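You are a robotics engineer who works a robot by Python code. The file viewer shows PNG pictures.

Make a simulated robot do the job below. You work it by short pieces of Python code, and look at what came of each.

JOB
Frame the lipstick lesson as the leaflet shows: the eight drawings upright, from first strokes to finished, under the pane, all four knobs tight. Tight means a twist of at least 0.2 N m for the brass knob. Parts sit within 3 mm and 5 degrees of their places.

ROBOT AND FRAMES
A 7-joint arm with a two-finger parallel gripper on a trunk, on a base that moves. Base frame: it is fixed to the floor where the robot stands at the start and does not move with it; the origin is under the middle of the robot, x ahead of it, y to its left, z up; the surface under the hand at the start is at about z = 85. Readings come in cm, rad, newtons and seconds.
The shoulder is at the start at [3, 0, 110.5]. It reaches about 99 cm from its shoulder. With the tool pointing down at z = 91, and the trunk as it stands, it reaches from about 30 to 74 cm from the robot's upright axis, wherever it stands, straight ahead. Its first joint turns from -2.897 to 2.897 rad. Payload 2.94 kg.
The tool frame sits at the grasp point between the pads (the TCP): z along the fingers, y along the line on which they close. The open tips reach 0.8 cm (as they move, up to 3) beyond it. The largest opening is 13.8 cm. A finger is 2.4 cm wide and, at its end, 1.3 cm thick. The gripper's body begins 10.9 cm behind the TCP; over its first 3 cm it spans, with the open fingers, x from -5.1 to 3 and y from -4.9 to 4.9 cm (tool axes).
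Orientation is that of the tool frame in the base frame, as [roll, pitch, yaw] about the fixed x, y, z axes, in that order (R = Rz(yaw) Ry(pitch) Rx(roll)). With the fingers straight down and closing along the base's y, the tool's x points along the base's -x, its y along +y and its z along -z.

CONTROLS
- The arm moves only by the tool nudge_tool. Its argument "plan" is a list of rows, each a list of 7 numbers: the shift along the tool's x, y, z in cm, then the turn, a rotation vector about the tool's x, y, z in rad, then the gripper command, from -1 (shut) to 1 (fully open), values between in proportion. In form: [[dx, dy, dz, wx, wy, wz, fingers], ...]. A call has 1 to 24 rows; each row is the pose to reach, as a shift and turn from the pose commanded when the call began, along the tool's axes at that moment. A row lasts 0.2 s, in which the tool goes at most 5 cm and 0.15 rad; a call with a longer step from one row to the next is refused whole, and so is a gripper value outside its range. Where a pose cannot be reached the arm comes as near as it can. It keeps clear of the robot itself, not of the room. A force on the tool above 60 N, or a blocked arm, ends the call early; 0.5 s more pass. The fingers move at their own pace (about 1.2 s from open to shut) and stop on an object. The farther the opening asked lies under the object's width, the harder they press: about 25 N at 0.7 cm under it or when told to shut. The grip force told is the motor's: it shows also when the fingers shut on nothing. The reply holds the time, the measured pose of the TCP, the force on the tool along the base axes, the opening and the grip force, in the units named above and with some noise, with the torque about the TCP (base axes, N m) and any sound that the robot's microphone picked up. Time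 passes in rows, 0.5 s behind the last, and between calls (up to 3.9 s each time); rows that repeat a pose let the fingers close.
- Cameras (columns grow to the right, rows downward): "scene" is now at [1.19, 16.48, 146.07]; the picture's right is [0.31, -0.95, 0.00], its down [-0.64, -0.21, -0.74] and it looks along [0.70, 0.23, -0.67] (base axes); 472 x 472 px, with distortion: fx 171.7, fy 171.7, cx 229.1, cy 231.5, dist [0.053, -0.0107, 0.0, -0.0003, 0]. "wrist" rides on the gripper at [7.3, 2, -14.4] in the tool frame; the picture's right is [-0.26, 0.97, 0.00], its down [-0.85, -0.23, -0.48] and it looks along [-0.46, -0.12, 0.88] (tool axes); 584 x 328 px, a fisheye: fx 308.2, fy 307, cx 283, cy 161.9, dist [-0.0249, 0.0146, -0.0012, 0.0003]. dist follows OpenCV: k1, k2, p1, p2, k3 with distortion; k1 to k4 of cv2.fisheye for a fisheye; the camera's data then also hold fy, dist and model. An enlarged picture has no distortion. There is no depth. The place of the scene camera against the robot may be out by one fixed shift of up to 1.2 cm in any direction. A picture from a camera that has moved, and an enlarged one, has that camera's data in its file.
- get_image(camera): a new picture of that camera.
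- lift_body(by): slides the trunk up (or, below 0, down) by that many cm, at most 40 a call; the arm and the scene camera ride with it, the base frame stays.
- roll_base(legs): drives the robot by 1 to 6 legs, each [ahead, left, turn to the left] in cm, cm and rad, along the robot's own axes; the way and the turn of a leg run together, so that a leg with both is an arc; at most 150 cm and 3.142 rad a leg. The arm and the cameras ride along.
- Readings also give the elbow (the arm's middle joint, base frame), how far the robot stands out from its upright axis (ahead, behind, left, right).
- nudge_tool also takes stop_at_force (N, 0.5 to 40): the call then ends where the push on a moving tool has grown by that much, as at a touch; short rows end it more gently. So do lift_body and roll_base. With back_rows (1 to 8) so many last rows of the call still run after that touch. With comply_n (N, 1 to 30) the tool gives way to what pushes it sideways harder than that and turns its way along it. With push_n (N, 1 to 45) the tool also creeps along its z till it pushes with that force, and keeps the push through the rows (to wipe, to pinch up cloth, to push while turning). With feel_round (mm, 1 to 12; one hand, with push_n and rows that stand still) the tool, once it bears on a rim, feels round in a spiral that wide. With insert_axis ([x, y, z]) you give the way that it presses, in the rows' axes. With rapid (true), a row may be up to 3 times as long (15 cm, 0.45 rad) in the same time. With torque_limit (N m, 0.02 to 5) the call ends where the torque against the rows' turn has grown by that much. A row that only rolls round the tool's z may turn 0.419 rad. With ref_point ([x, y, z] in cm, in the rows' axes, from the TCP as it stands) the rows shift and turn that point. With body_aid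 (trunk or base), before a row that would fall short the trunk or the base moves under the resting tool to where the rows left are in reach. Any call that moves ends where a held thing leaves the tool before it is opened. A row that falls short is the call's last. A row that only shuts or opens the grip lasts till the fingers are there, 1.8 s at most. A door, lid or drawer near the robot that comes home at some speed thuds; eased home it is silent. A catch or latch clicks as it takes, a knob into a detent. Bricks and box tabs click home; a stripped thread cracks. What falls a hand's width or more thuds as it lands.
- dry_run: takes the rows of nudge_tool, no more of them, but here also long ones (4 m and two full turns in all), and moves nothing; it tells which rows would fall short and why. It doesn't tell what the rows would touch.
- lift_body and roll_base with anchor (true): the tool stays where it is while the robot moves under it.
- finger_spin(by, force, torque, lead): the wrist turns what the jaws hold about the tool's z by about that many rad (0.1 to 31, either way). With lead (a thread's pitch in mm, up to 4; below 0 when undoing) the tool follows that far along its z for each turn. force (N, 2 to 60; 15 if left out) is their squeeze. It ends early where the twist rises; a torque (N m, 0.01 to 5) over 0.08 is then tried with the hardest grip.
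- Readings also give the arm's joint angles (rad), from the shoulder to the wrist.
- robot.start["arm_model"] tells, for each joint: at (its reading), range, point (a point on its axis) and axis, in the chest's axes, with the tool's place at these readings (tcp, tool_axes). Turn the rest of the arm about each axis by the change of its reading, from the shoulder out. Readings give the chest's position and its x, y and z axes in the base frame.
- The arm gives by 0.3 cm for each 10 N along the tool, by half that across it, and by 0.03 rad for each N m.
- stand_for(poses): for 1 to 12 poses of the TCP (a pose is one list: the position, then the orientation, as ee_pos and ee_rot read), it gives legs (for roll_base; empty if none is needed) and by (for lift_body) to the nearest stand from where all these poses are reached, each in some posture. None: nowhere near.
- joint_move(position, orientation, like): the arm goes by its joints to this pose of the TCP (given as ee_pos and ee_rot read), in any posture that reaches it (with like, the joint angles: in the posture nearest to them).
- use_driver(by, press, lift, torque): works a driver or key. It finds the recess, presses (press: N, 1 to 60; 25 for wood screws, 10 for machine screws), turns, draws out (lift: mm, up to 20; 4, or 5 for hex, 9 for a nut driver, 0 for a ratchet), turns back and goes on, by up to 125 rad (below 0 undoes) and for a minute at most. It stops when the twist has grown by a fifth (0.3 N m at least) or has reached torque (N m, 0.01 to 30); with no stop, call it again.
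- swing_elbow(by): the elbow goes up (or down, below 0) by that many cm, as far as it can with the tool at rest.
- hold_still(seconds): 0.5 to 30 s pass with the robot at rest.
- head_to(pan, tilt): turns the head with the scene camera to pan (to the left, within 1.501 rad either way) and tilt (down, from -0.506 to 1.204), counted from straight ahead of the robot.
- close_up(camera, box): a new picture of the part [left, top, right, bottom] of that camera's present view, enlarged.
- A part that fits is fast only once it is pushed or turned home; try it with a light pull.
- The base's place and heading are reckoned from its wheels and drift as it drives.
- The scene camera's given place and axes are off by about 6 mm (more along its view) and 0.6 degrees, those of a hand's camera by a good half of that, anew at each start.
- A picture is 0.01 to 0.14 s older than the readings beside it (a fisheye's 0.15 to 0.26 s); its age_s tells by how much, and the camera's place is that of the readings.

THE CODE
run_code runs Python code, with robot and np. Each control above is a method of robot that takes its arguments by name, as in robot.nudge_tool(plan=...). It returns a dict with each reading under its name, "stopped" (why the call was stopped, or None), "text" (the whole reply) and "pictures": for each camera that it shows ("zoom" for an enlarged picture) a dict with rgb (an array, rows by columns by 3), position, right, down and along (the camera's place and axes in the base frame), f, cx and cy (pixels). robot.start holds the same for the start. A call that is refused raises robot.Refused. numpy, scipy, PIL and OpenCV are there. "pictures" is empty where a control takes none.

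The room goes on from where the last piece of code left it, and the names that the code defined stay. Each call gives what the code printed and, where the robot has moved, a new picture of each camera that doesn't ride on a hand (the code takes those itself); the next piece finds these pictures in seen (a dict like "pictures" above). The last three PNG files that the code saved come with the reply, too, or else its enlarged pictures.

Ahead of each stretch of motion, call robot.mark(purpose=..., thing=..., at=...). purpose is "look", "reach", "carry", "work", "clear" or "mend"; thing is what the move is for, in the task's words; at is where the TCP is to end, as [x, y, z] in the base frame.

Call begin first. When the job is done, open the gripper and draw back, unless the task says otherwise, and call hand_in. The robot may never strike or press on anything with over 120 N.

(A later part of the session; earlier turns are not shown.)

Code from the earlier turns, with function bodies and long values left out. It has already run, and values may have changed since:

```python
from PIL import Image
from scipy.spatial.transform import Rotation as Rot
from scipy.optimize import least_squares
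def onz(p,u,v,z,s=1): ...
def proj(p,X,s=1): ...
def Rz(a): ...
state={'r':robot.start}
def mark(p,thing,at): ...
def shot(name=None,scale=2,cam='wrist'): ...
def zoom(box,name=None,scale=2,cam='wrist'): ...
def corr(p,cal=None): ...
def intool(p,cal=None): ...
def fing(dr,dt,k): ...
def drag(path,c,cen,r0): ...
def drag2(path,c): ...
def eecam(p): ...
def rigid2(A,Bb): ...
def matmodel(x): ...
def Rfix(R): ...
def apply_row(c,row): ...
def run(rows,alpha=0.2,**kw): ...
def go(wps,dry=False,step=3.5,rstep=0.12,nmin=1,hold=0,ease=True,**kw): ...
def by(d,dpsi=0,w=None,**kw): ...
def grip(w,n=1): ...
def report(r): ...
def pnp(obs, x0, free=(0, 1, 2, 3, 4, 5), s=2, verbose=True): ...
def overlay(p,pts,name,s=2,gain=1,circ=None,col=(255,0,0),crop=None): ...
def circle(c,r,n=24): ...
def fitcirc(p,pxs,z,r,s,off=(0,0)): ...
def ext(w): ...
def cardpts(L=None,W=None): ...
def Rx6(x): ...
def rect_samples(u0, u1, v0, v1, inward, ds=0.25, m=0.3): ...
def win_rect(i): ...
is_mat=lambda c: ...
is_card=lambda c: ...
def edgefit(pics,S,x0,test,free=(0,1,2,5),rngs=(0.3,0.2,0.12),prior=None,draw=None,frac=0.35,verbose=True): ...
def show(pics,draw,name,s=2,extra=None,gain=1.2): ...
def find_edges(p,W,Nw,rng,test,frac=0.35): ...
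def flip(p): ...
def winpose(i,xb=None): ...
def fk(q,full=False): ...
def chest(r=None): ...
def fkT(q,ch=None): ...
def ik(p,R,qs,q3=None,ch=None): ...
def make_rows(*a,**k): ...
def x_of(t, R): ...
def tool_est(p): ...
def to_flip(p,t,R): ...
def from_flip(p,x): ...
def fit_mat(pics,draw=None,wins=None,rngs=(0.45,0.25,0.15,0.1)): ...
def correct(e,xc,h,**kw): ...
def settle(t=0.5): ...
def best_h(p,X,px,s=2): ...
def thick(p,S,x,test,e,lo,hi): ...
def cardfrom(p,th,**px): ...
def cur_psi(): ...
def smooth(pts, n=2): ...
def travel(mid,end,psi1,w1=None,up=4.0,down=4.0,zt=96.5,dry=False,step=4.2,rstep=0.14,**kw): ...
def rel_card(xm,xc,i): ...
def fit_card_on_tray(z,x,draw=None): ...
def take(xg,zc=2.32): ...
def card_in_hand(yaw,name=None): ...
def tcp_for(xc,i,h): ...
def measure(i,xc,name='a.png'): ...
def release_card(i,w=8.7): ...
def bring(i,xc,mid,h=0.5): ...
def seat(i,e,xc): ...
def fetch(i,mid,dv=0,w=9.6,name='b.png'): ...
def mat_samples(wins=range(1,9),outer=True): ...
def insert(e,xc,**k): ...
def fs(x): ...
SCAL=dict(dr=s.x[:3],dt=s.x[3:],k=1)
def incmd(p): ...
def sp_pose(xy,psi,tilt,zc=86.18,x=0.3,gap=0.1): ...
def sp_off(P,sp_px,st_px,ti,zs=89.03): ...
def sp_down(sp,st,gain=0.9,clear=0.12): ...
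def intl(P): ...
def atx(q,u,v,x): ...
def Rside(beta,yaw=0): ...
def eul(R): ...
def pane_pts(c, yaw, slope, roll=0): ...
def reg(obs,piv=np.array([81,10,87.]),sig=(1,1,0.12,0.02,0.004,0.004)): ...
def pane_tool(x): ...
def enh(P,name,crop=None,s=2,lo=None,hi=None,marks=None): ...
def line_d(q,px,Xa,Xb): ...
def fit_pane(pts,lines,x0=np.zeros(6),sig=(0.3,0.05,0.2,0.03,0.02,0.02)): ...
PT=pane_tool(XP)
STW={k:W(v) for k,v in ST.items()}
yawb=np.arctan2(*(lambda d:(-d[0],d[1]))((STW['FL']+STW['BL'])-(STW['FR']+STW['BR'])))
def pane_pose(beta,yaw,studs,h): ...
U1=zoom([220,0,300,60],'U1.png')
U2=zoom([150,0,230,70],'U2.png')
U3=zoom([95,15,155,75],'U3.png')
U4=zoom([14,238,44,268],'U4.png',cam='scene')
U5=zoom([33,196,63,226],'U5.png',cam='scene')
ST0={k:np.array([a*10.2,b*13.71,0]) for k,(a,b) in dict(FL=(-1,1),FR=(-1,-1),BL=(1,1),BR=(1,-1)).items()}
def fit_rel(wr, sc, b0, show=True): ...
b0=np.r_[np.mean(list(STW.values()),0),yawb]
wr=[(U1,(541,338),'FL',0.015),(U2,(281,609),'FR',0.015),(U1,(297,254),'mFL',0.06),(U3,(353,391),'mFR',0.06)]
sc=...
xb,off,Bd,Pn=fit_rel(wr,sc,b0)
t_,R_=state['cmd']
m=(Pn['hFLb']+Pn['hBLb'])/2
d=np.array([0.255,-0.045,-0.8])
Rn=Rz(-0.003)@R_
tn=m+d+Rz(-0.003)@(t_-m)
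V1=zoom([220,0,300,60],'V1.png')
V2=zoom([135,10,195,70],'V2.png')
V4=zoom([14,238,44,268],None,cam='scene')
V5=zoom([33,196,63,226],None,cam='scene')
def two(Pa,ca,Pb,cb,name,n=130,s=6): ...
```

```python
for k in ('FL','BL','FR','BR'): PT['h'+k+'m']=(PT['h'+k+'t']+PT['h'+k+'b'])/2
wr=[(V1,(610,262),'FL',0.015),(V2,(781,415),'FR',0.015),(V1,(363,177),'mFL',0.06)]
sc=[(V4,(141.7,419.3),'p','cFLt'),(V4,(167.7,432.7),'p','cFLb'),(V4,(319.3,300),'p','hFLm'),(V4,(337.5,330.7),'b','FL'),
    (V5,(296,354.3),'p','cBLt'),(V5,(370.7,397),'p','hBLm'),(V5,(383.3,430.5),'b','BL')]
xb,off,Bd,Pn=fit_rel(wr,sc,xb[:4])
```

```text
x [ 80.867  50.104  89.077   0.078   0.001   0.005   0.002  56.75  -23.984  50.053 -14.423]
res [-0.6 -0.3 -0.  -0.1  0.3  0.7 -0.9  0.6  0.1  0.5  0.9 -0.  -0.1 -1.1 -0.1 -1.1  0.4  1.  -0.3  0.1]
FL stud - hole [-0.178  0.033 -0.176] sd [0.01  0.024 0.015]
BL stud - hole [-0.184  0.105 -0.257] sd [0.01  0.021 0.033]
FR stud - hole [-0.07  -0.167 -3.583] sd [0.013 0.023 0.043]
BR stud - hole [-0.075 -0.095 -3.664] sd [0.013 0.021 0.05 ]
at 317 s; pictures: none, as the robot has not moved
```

```python
t_,R_=state['cmd']
r=go([(t_+[-0.07,0.06,0],Rz(0.0025)@R_)],nmin=2)
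r=settle(1.0)
V1=zoom([220,0,300,60],'V1.png'); V2=zoom([135,10,195,70],'V2.png')
V4=zoom([14,238,44,268],None,cam='scene'); V5=zoom([33,196,63,226],None,cam='scene')
two(V4,(270,370),V5,(390,430),'V45.png')
```

```text
t 317.8 T [79.9  35.81 92.9 ] psi 0.0941 z [-0.074  0.992 -0.102] F [-0.2  0.6 -1.5] M [-0.34  0.04  0.  ] open 0.28 gf 22.5 ch 110.79 q [-0.03, 1.4, 0.65, 1.04, 1.09, 0.99, -0.7]
at 319 s; pictures: scene, V1.png, V2.png, V45.png
```

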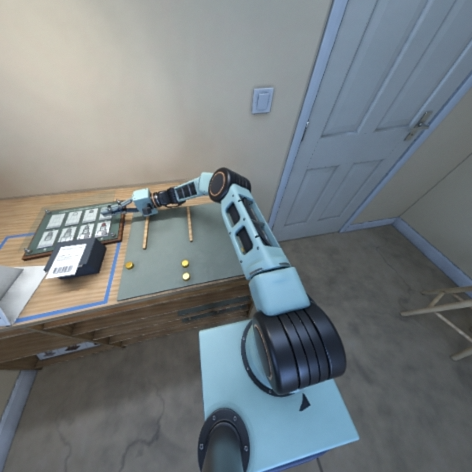

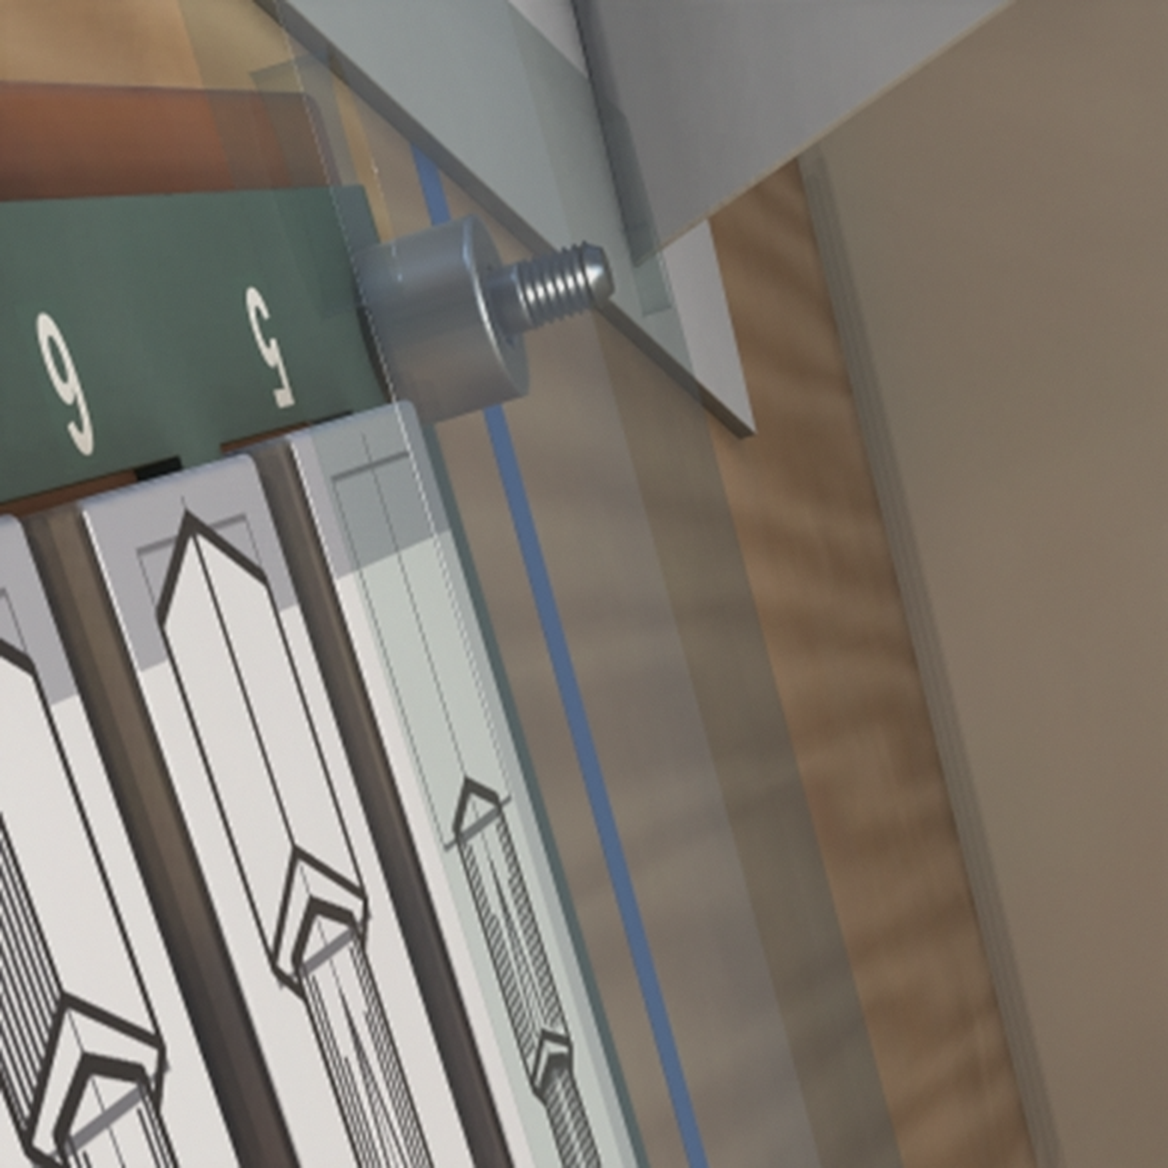

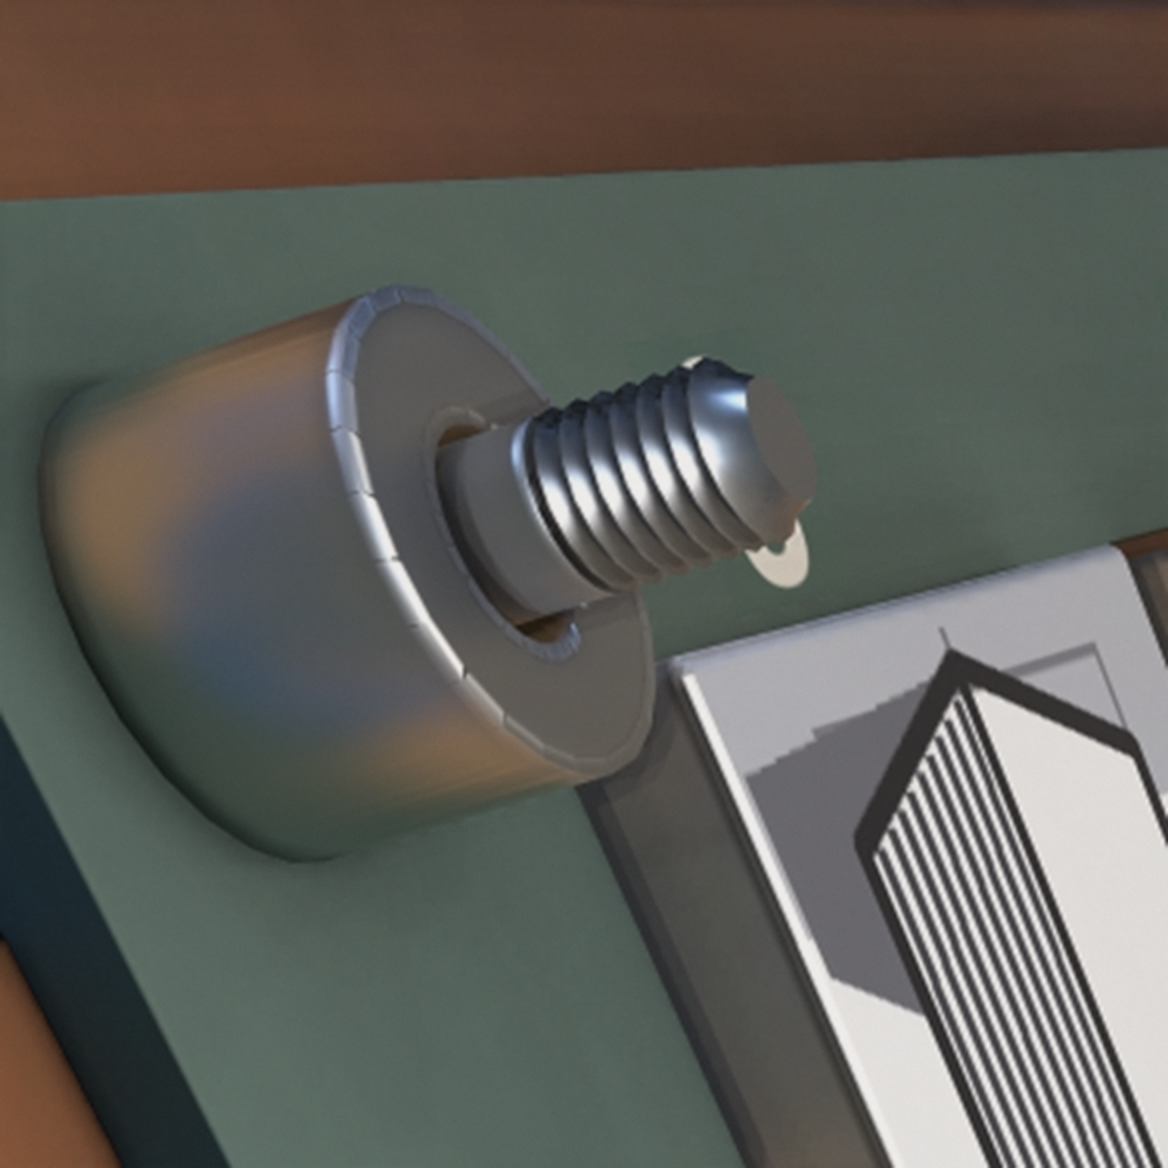

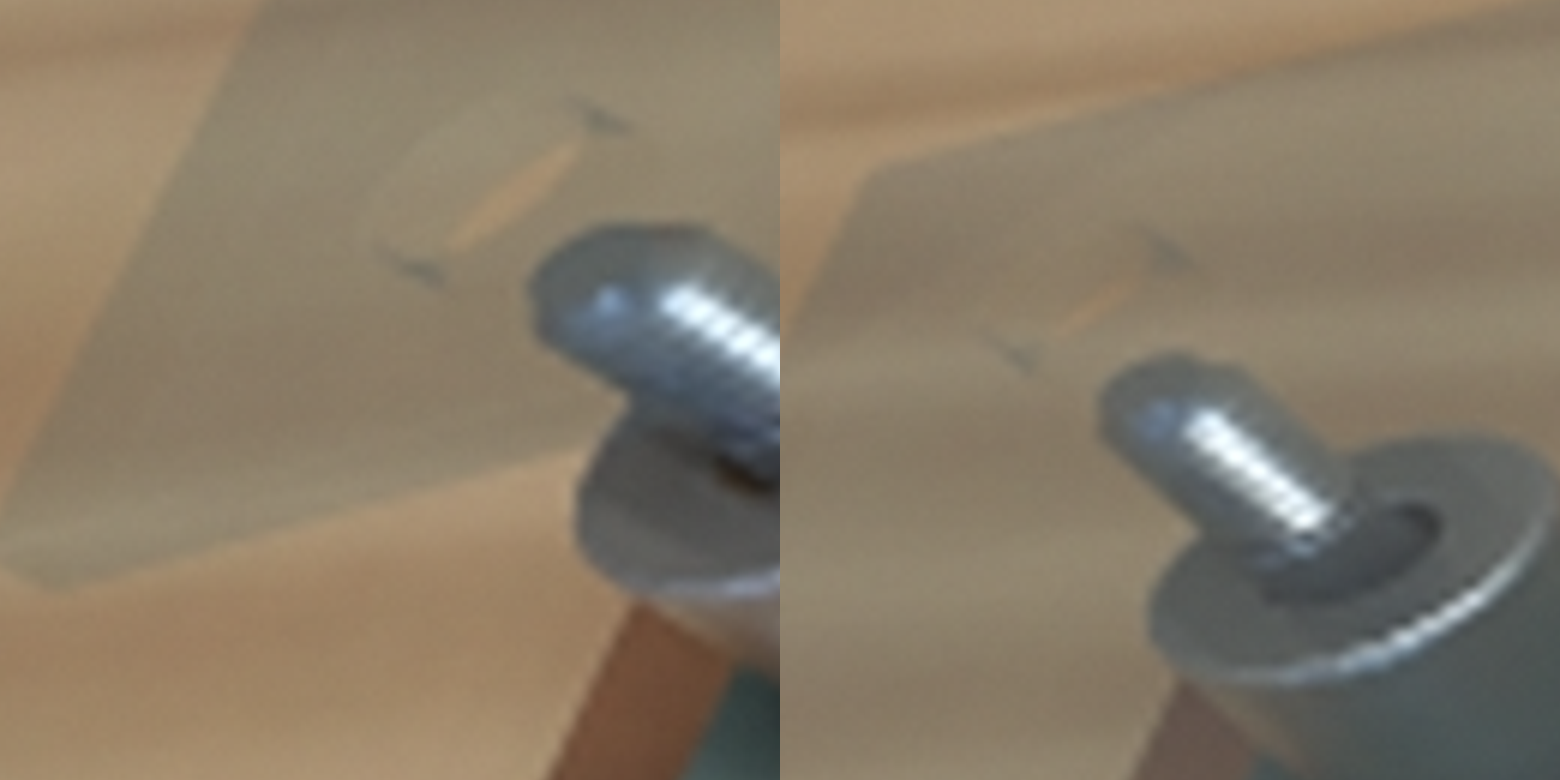

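```python
def cr(c,x,y,right=False): return (c[0]-130+(x-(780 if right else 0))/3,c[1]-130+y/3)
cF,cB=(270,370),(390,430)
wr=[(V1,(610,272),'FL',0.015),(V2,(782,442),'FR',0.015),(V1,(363,186),'mFL',0.06)]
sc=[(V4,cr(cF,56,595),'p','cFLb'),(V4,cr(cF,511,197),'p','hFLm'),(V4,(337.5,330.7),'b','FL'),
    (V5,cr(cB,866,177,1),'p','cBLt'),(V5,cr(cB,1090,305,1),'p','hBLm'),(V5,(383.3,430.5),'b','BL')]
xb,off,Bd,Pn=fit_rel(wr,sc,xb[:4])
```

```text
x [ 80.839  50.129  89.067   0.08    0.001   0.005   0.009  57.476 -29.147  55.322 -18.379]
res [-0.6 -0.3 -0.  -0.1  0.3  0.9 -0.4  1.   0.5  0.2 -0.1 -1.1 -0.2 -1.1  0.5  1.  -0.3  0.1]
FL stud - hole [-0.094 -0.017 -0.192] sd [0.01  0.024 0.015]
BL stud - hole [-0.1    0.055 -0.263] sd [0.011 0.022 0.033]
FR stud - hole [ 0.015 -0.217 -3.595] sd [0.013 0.024 0.044]
BR stud - hole [ 0.009 -0.145 -3.666] sd [0.012 0.022 0.051]
at 319 s; pictures: none, as the robot has not moved
```

```python
t_,R_=state['cmd']; Rn=Rz(0.0015)@R_
r=go([(t_+[-0.06,0.02,-0.08],Rn),(t_+[-0.06,0.02,-0.8],Rn)],step=0.16,ease=False)
r=settle(1.0); report(r)
V1=zoom([220,0,300,60],'V1.png'); V2=zoom([150,10,210,70],'V2.png')
V4=zoom([14,238,44,268],None,cam='scene'); V5=zoom([33,196,63,226],None,cam='scene')
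cF,cB=(340,370),(410,450)
two(V4,cF,V5,cB,'V45.png')
```

```text
t 321.2 T [79.99 35.69 92.32] psi 0.1085 z [-0.079  0.992 -0.103] F [ 1.  -0.3 -1.9] M [-0.37  0.02  0.  ] open 0.28 gf 22.5 ch 110.79 q [-0.04, 1.41, 0.64, 1.02, 1.08, 1.0, -0.7] 
t 322.2 T [80.01 35.63 92.14] psi 0.1366 z [-0.077  0.992 -0.101] F [ 0.4  0.4 -2.7] M [-0.33  0.   -0.12] open 0.28 gf 22.1 ch 110.79 q [-0.04, 1.41, 0.64, 1.03, 1.08, 0.99, -0.7] 
   > mean force: [0.39, 0.02, -2.59]
at 322 s; pictures: scene, V1.png, V2.png, V45.png
```

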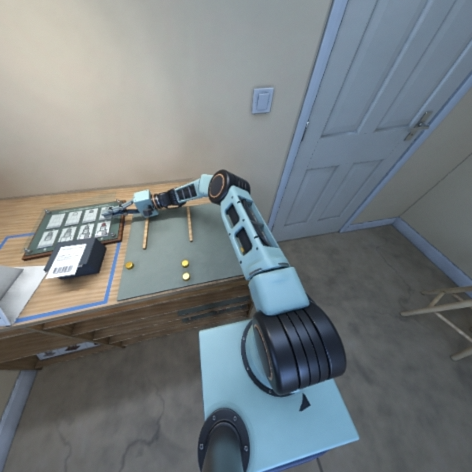

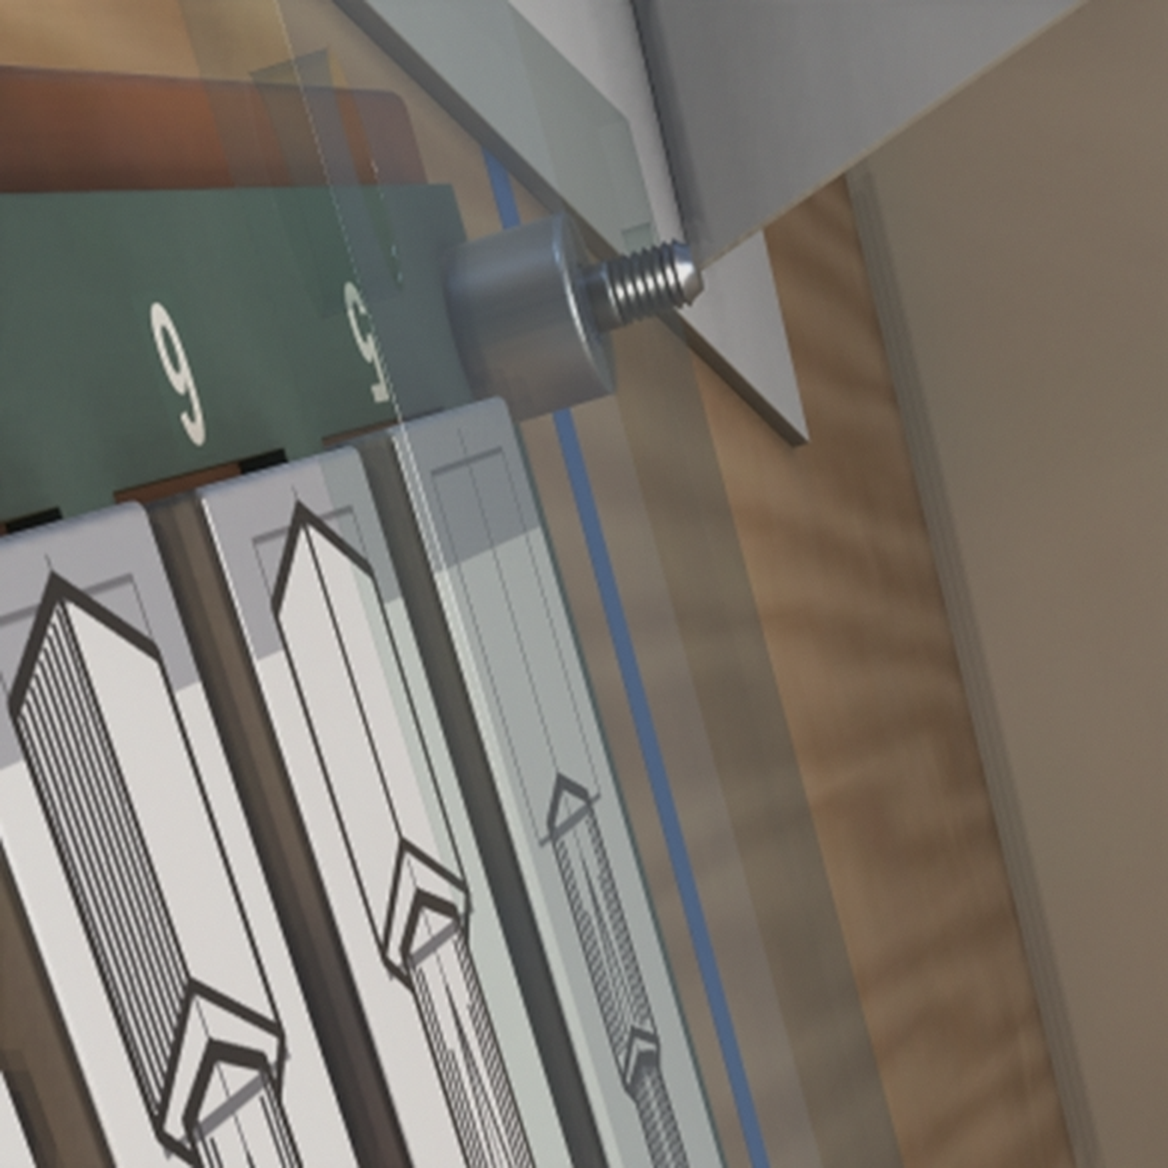

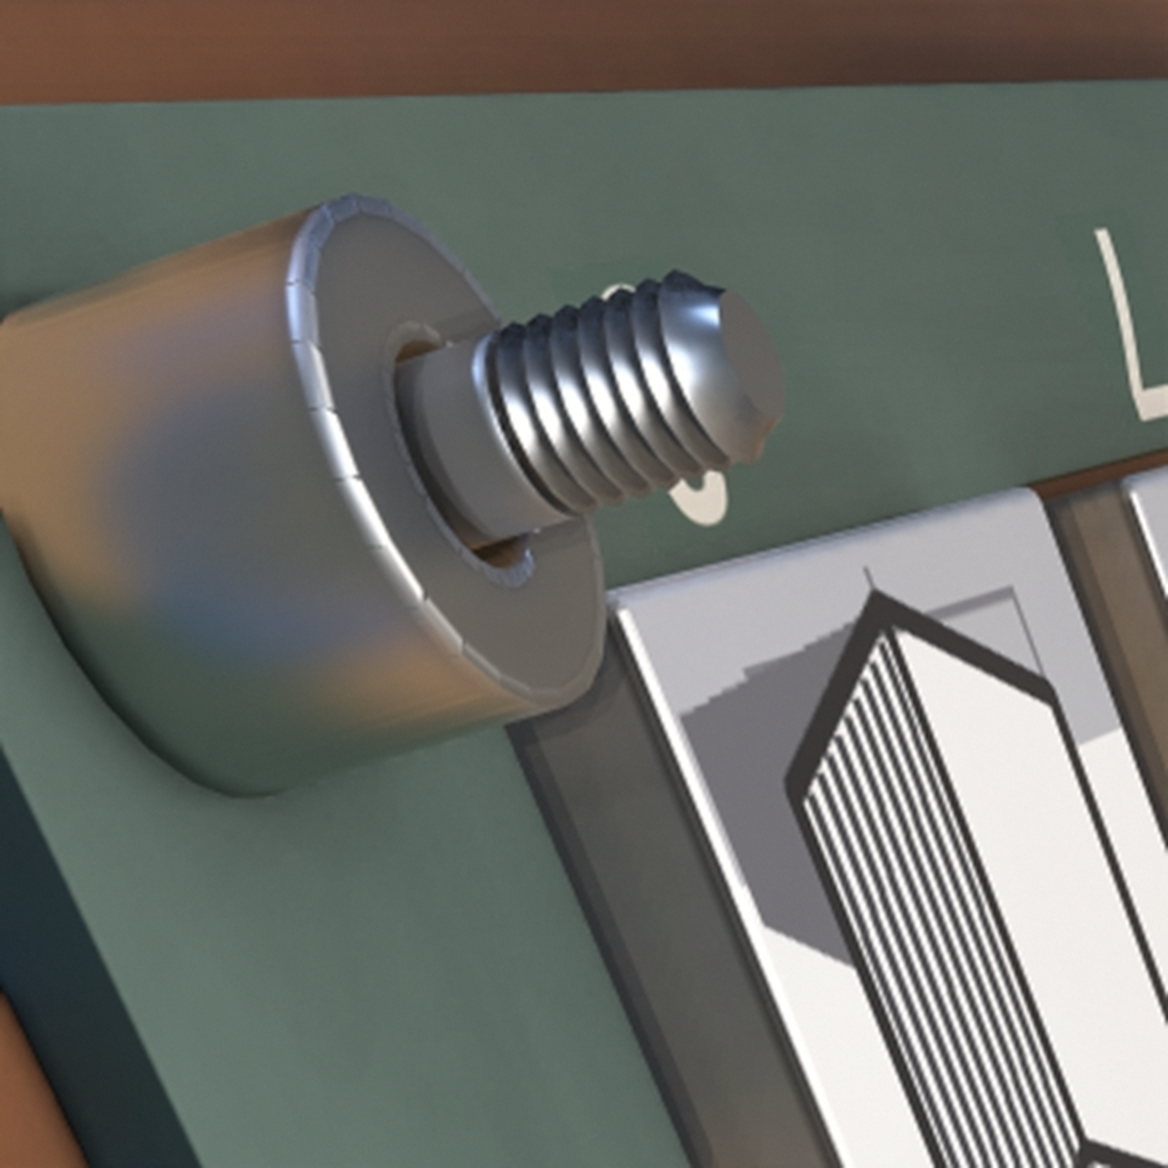

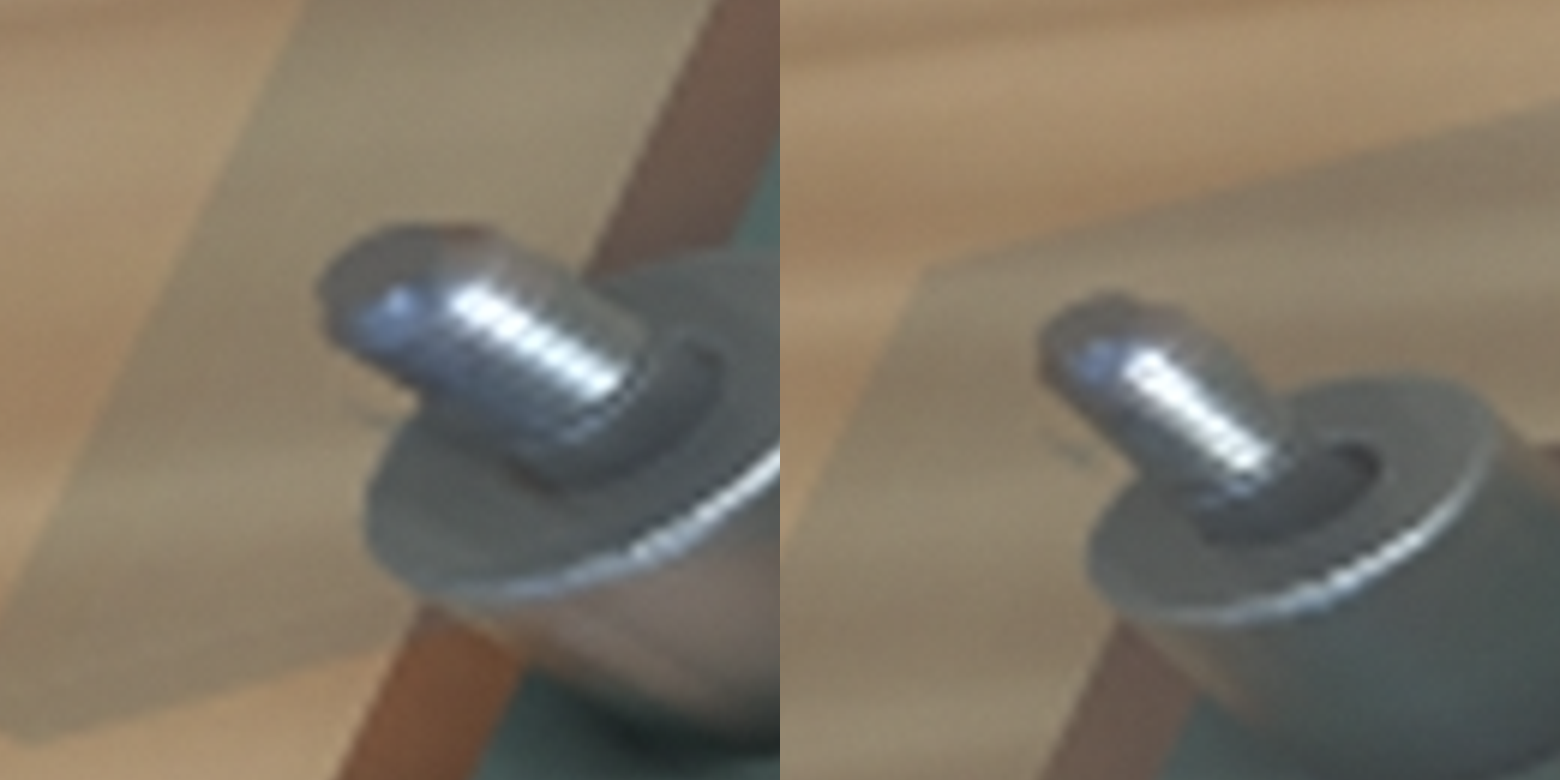

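```python
wr=[(V1,(700,270),'FL',0.015),(V2,(752,356),'FR',0.015),(V1,(451,184),'mFL',0.06)]
sc=[(V4,cr(cF,30,745),'p','cFLb'),(V4,(337.5,330.7),'b','FL'),
    (V5,cr(cB,925,270,1),'p','cBLt'),(V5,(383.3,430.5),'b','BL')]
xb,off,Bd,Pn=fit_rel(wr,sc,xb[:4]); print(state['cmd'][0])
```

```text
x [ 80.893  50.172  89.091   0.077   0.001   0.005   0.022  63.53  -23.247  56.413 -12.581]
res [-1.1 -0.6  0.   0.   0.2  0.9  0.5  1.6 -0.5 -1.6 -0.   0.2  0.  -0.2]
FL stud - hole [0.105 0.048 0.634] sd [0.01  0.027 0.015]
BL stud - hole [0.107 0.02  0.561] sd [0.011 0.025 0.037]
FR stud - hole [ 0.081 -0.163 -2.789] sd [0.013 0.027 0.039]
BR stud - hole [ 0.083 -0.191 -2.861] sd [0.012 0.025 0.052]
[79.964 35.703 92.107]
at 322 s; pictures: none, as the robot has not moved
```

```python
t_,R_=state['cmd']
r=go([(t_+[0.08,0.03,-0.1],R_),(t_+[0.08,0.03,-0.45],R_)],step=0.16,ease=False,hold=1)
t_,R_=state['cmd']
r=go([(t_,R_,0.7),(t_,R_,4.4)],nmin=10,ease=False)
r=settle(0.7); report(r)
W1=zoom([220,0,300,60],'W1.png'); W2=zoom([165,5,225,65],'W2.png'); W3=shot('W3.png')
```

```text
t 323.3 T [80.02 35.64 91.7 ] psi 0.0884 z [-0.078  0.992 -0.101] F [ 0.8 -0.2 -2.6] M [-0.28  0.05 -0.07] open 0.28 gf 22.4 ch 110.79 q [-0.04, 1.43, 0.64, 1.01, 1.08, 1.0, -0.7] 
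t 326.6 T [80.06 35.79 91.78] psi 0.0806 z [-0.08   0.992 -0.095] F [-0.4 -0.2 -0.7] M [ 0.02 -0.01 -0.02] open 4.38 gf 0.3 ch 110.79 q [-0.04, 1.43, 0.65, 1.01, 1.08, 1.0, -0.71] 
   > mean force: [0.23, -0.06, -1.32]
t 327.3 T [80.06 35.79 91.77] psi 0.0806 z [-0.08   0.992 -0.095] F [-0.1  0.6 -1.6] M [-0.01 -0.01 -0.01] open 4.38 gf 0.5 ch 110.79 q [-0.04, 1.43, 0.65, 1.01, 1.08, 1.0, -0.71] 
   > mean force: [-0.22, -0.13, -1.29]
at 327 s; pictures: scene, W1.png, W2.png, W3.png
```

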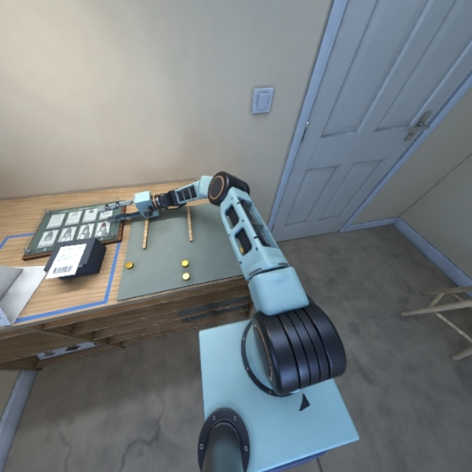

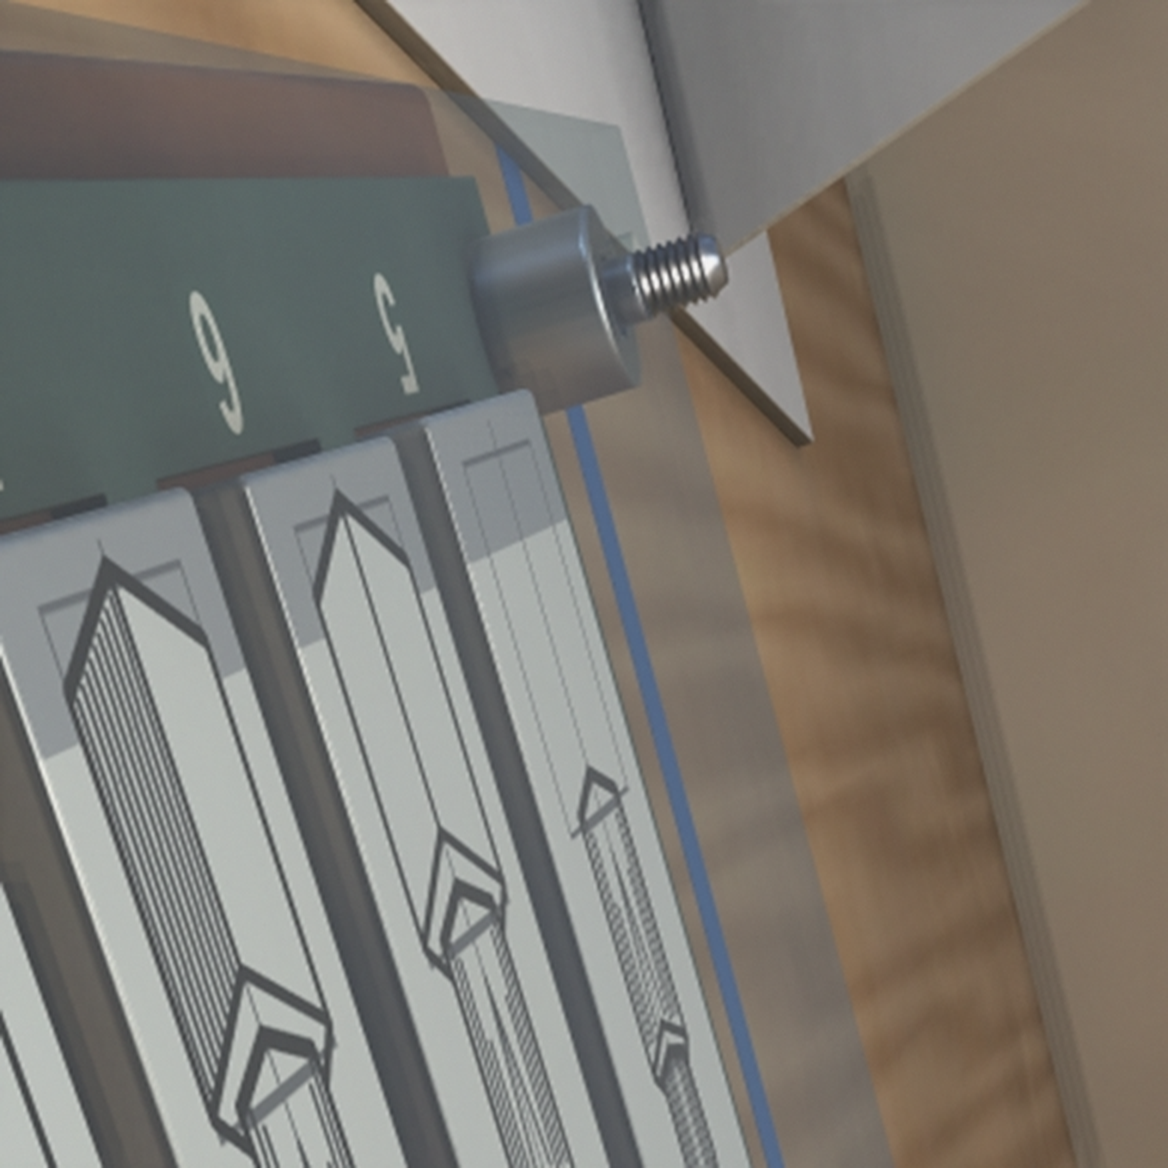

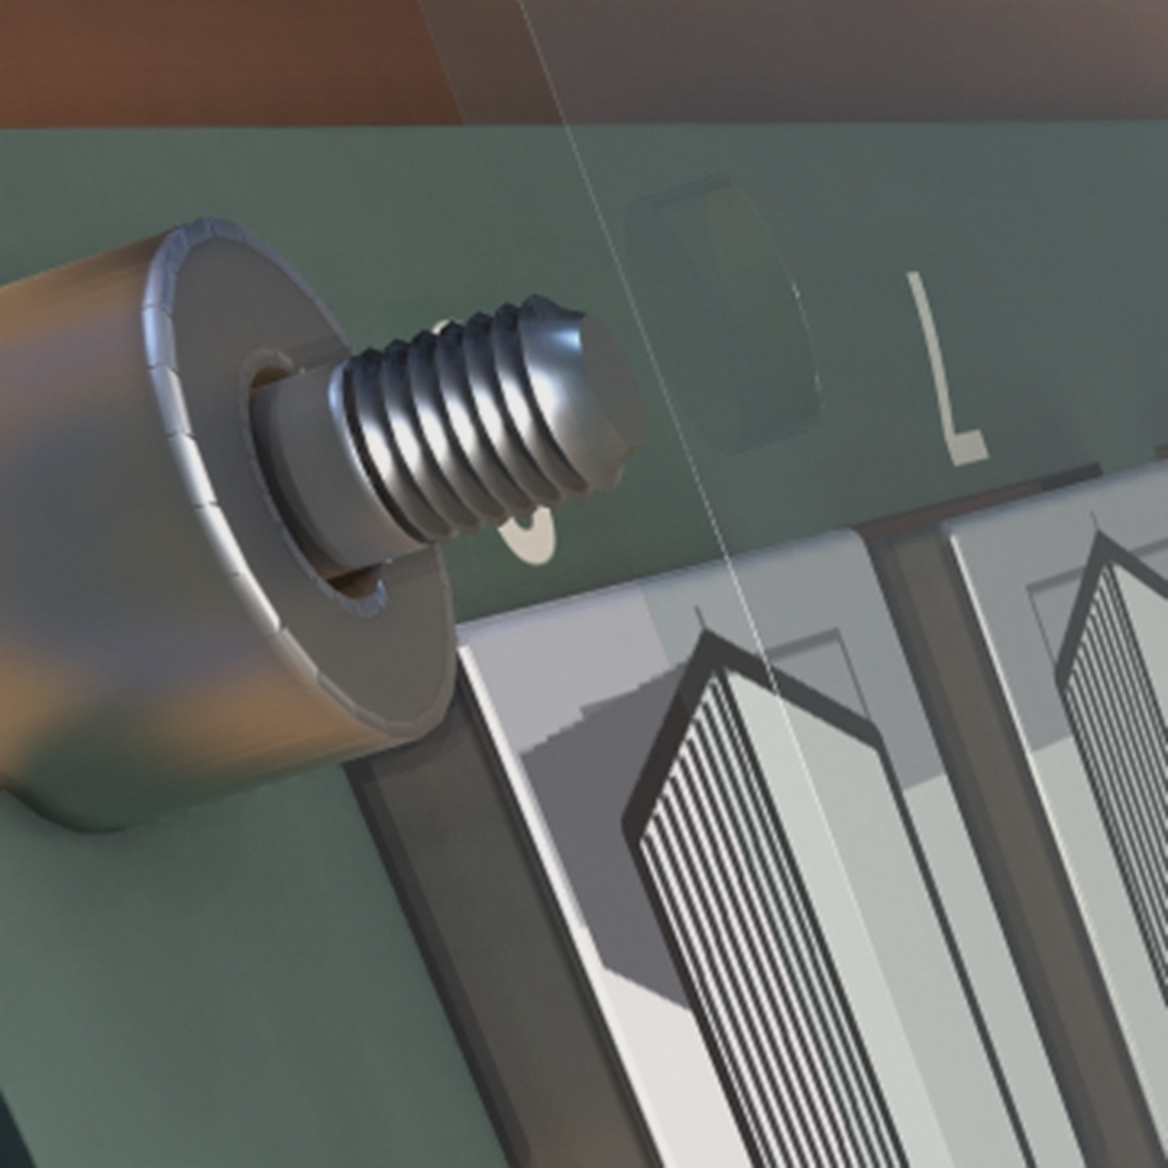

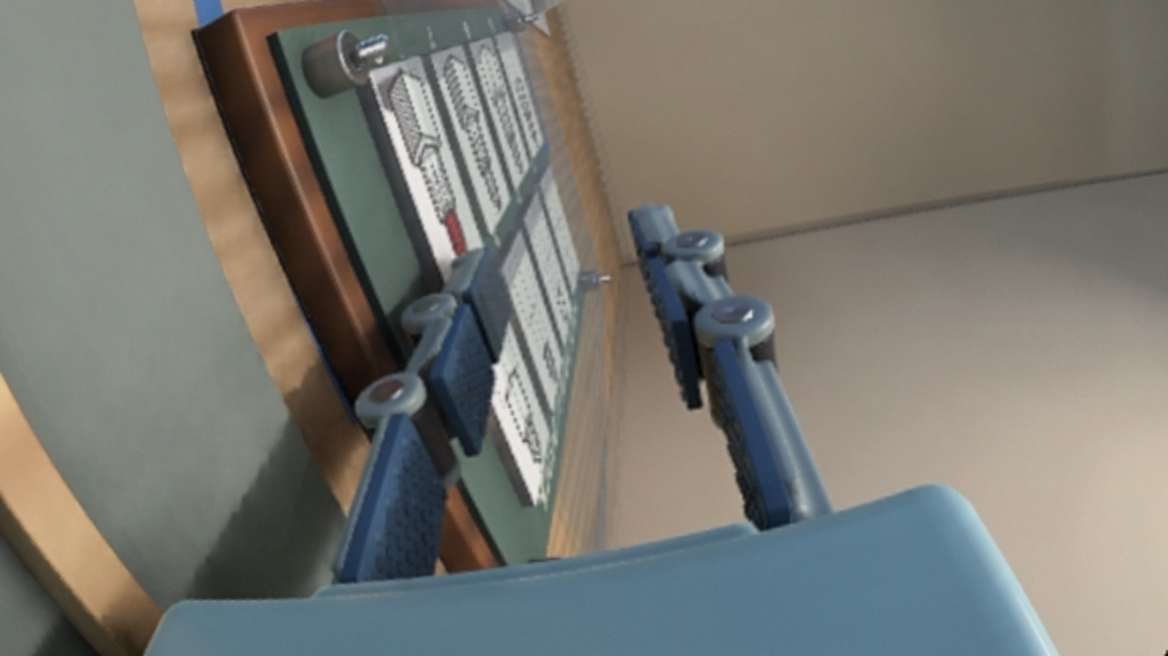

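```python
t_,R_=state['cmd']
c=incmd(W2); sFR=onz(c,609,385,89.09,2); print(sFR,t_)
r=go([(t_+[0.1,0.01,0],R_,4.4),(t_+[0.1,0.01,0],R_,5.5)],nmin=6,ease=False,hold=1)
r=settle(0.7); report(r)
W4=zoom([150,5,210,65],'W4.png'); W5=zoom([200,105,280,185],'W5.png'); W6=zoom([108,188,138,218],'W6.png',cam='scene')
```

```text
[71.871 35.654 89.09 ] [80.043 35.732 91.667]
t 329.0 T [80.12 35.77 91.67] psi 0.0806 z [-0.08   0.992 -0.095] F [-0.4  0.1 -1.4] M [ 0.03  0.   -0.01] open 5.52 gf 0.3 ch 110.79 q [-0.04, 1.43, 0.64, 1.0, 1.08, 1.0, -0.7] 
t 329.7 T [80.13 35.77 91.67] psi 0.0806 z [-0.08   0.992 -0.095] F [ 0.5  0.5 -1.6] M [0.01 0.02 0.01] open 5.52 gf 0.8 ch 110.79 q [-0.04, 1.43, 0.64, 1.0, 1.08, 1.0, -0.7] 
   > mean force: [0.03, 0.25, -1.13]
at 330 s; pictures: scene, W4.png, W5.png, W6.png
```

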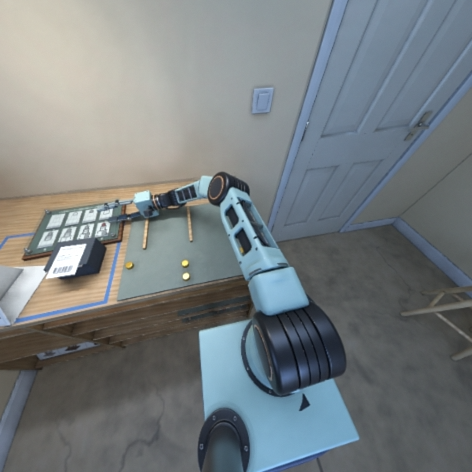

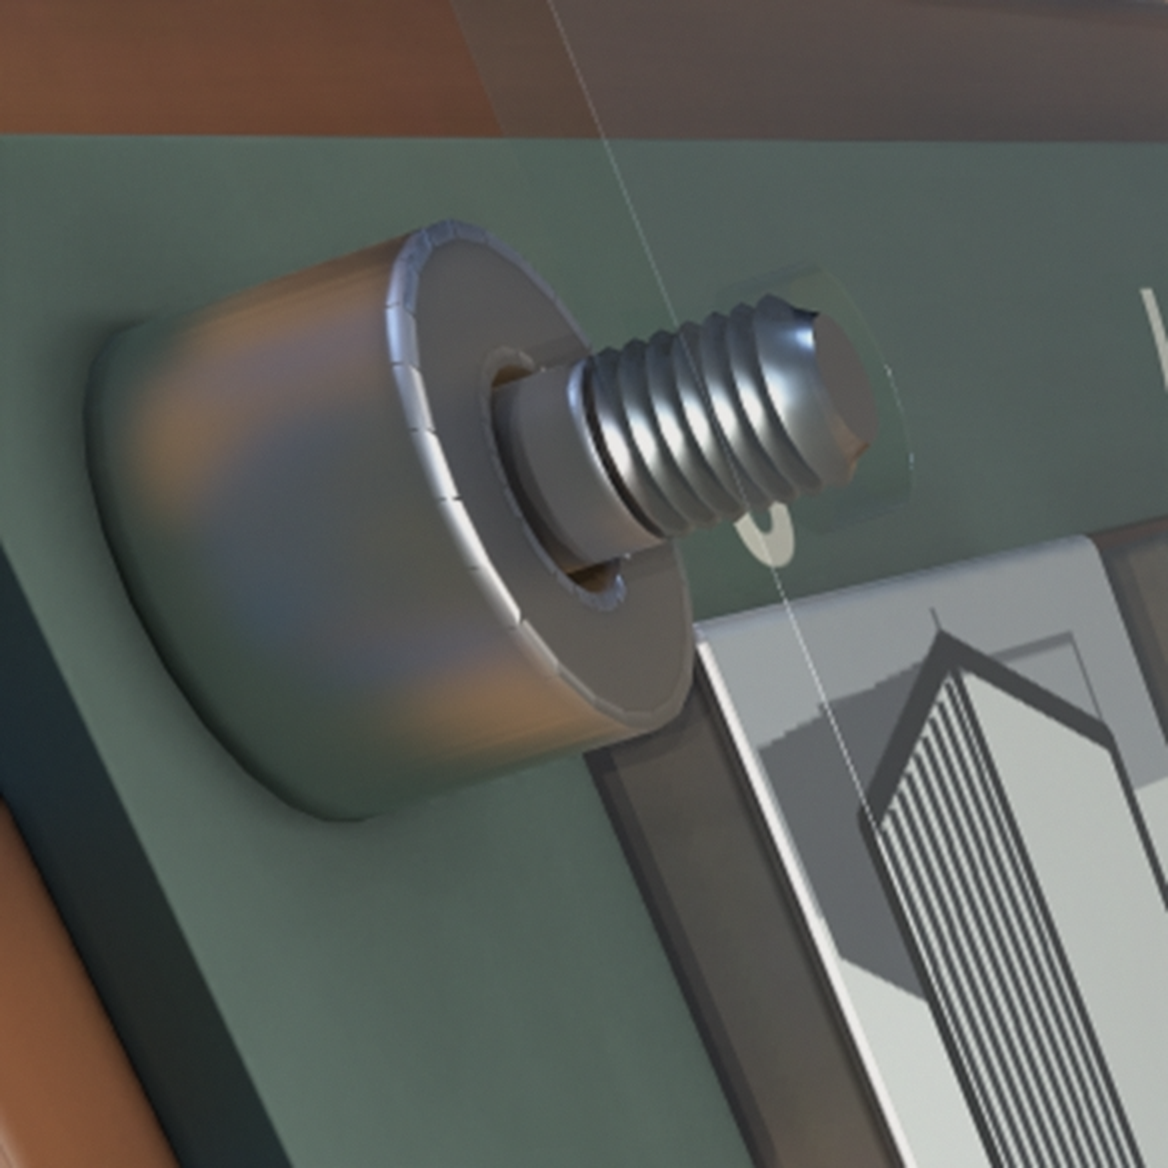

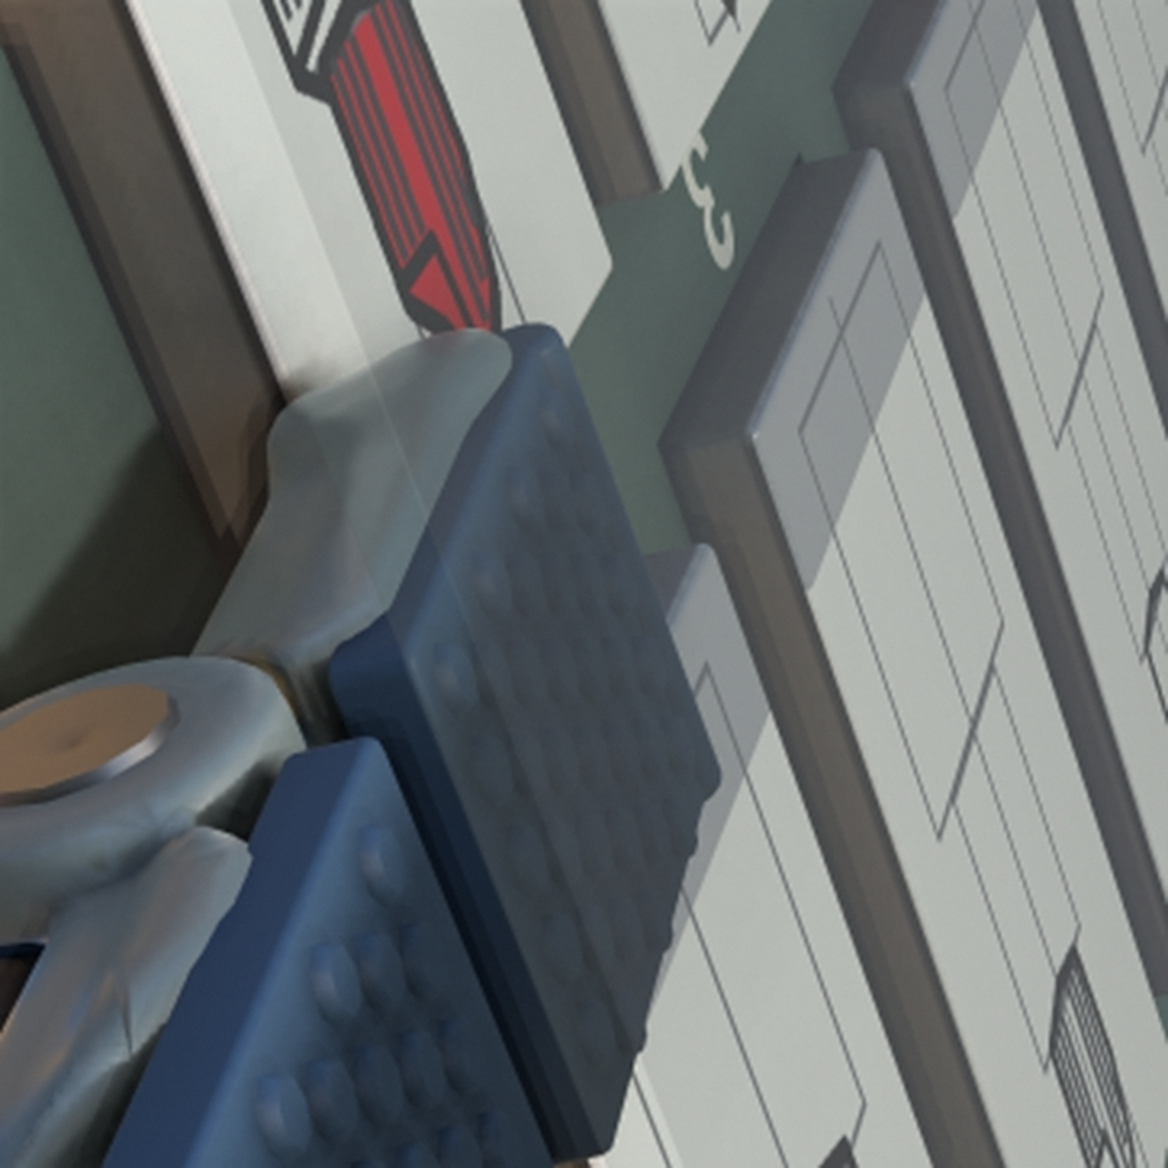

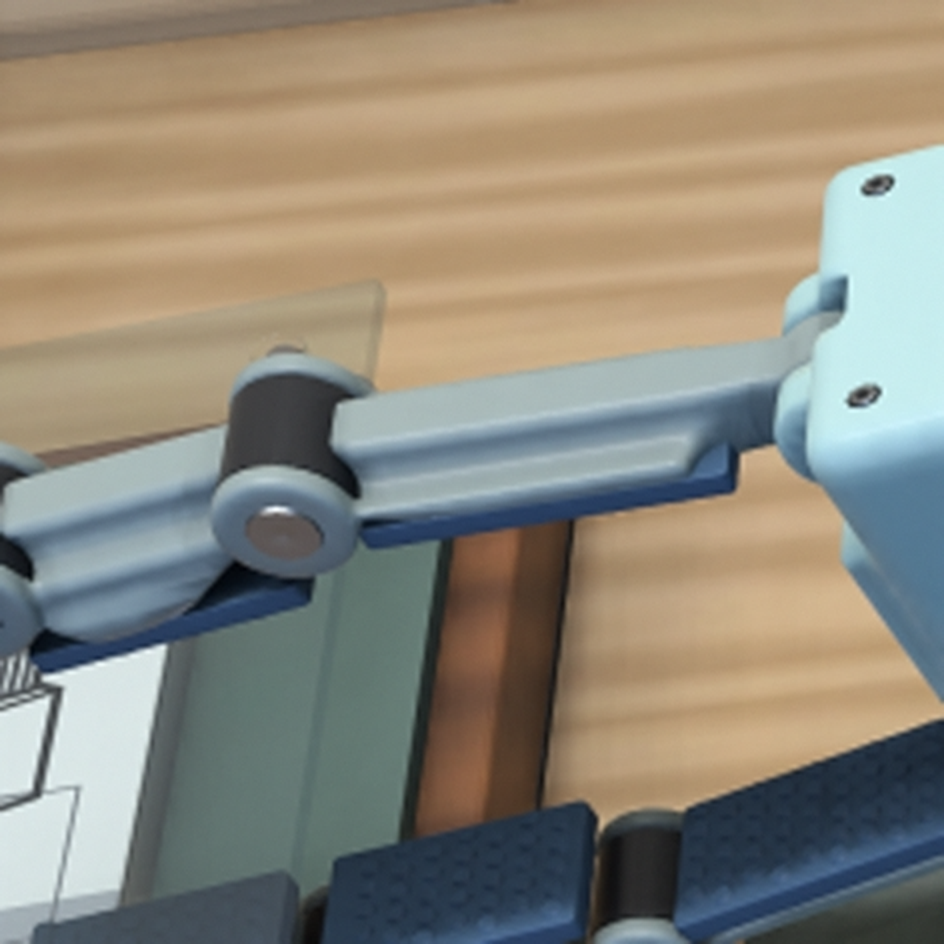

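```python
t_,R_=state['cmd']; zt_=R_[:,2]
mark('clear','pane',t_-4.6*zt_)
r=go([(t_-0.6*zt_,R_,5.55),(t_-1.3*zt_,R_,5.9),(t_-2.6*zt_,R_,6.45),(t_-4.6*zt_,R_,6.5)],step=0.35,ease=False)
r=settle(0.7); report(r)
X1=zoom([215,0,295,60],'X1.png'); X2=zoom([165,10,225,70],'X2.png'); X3=shot('X3.png')
```

```text
t 333.4 T [80.51 31.12 92.03] psi 0.0862 z [-0.075  0.993 -0.094] F [ 0.  -0.5 -0.7] M [-0.01 -0.01  0.01] open 6.5 gf 0.1 ch 110.79 q [0.04, 1.4, 0.63, 1.08, 1.06, 1.04, -0.72] 
t 334.1 T [80.47 31.13 92.01] psi 0.0862 z [-0.075  0.993 -0.094] F [ 0.7 -0.5  0.4] M [ 0.01 -0.01  0.02] open 6.5 gf 0.0 ch 110.79 q [0.04, 1.4, 0.63, 1.08, 1.06, 1.04, -0.72] 
   > mean force: [0.3, 0.08, 0.02]
at 334 s; pictures: scene, X1.png, X2.png, X3.png
```

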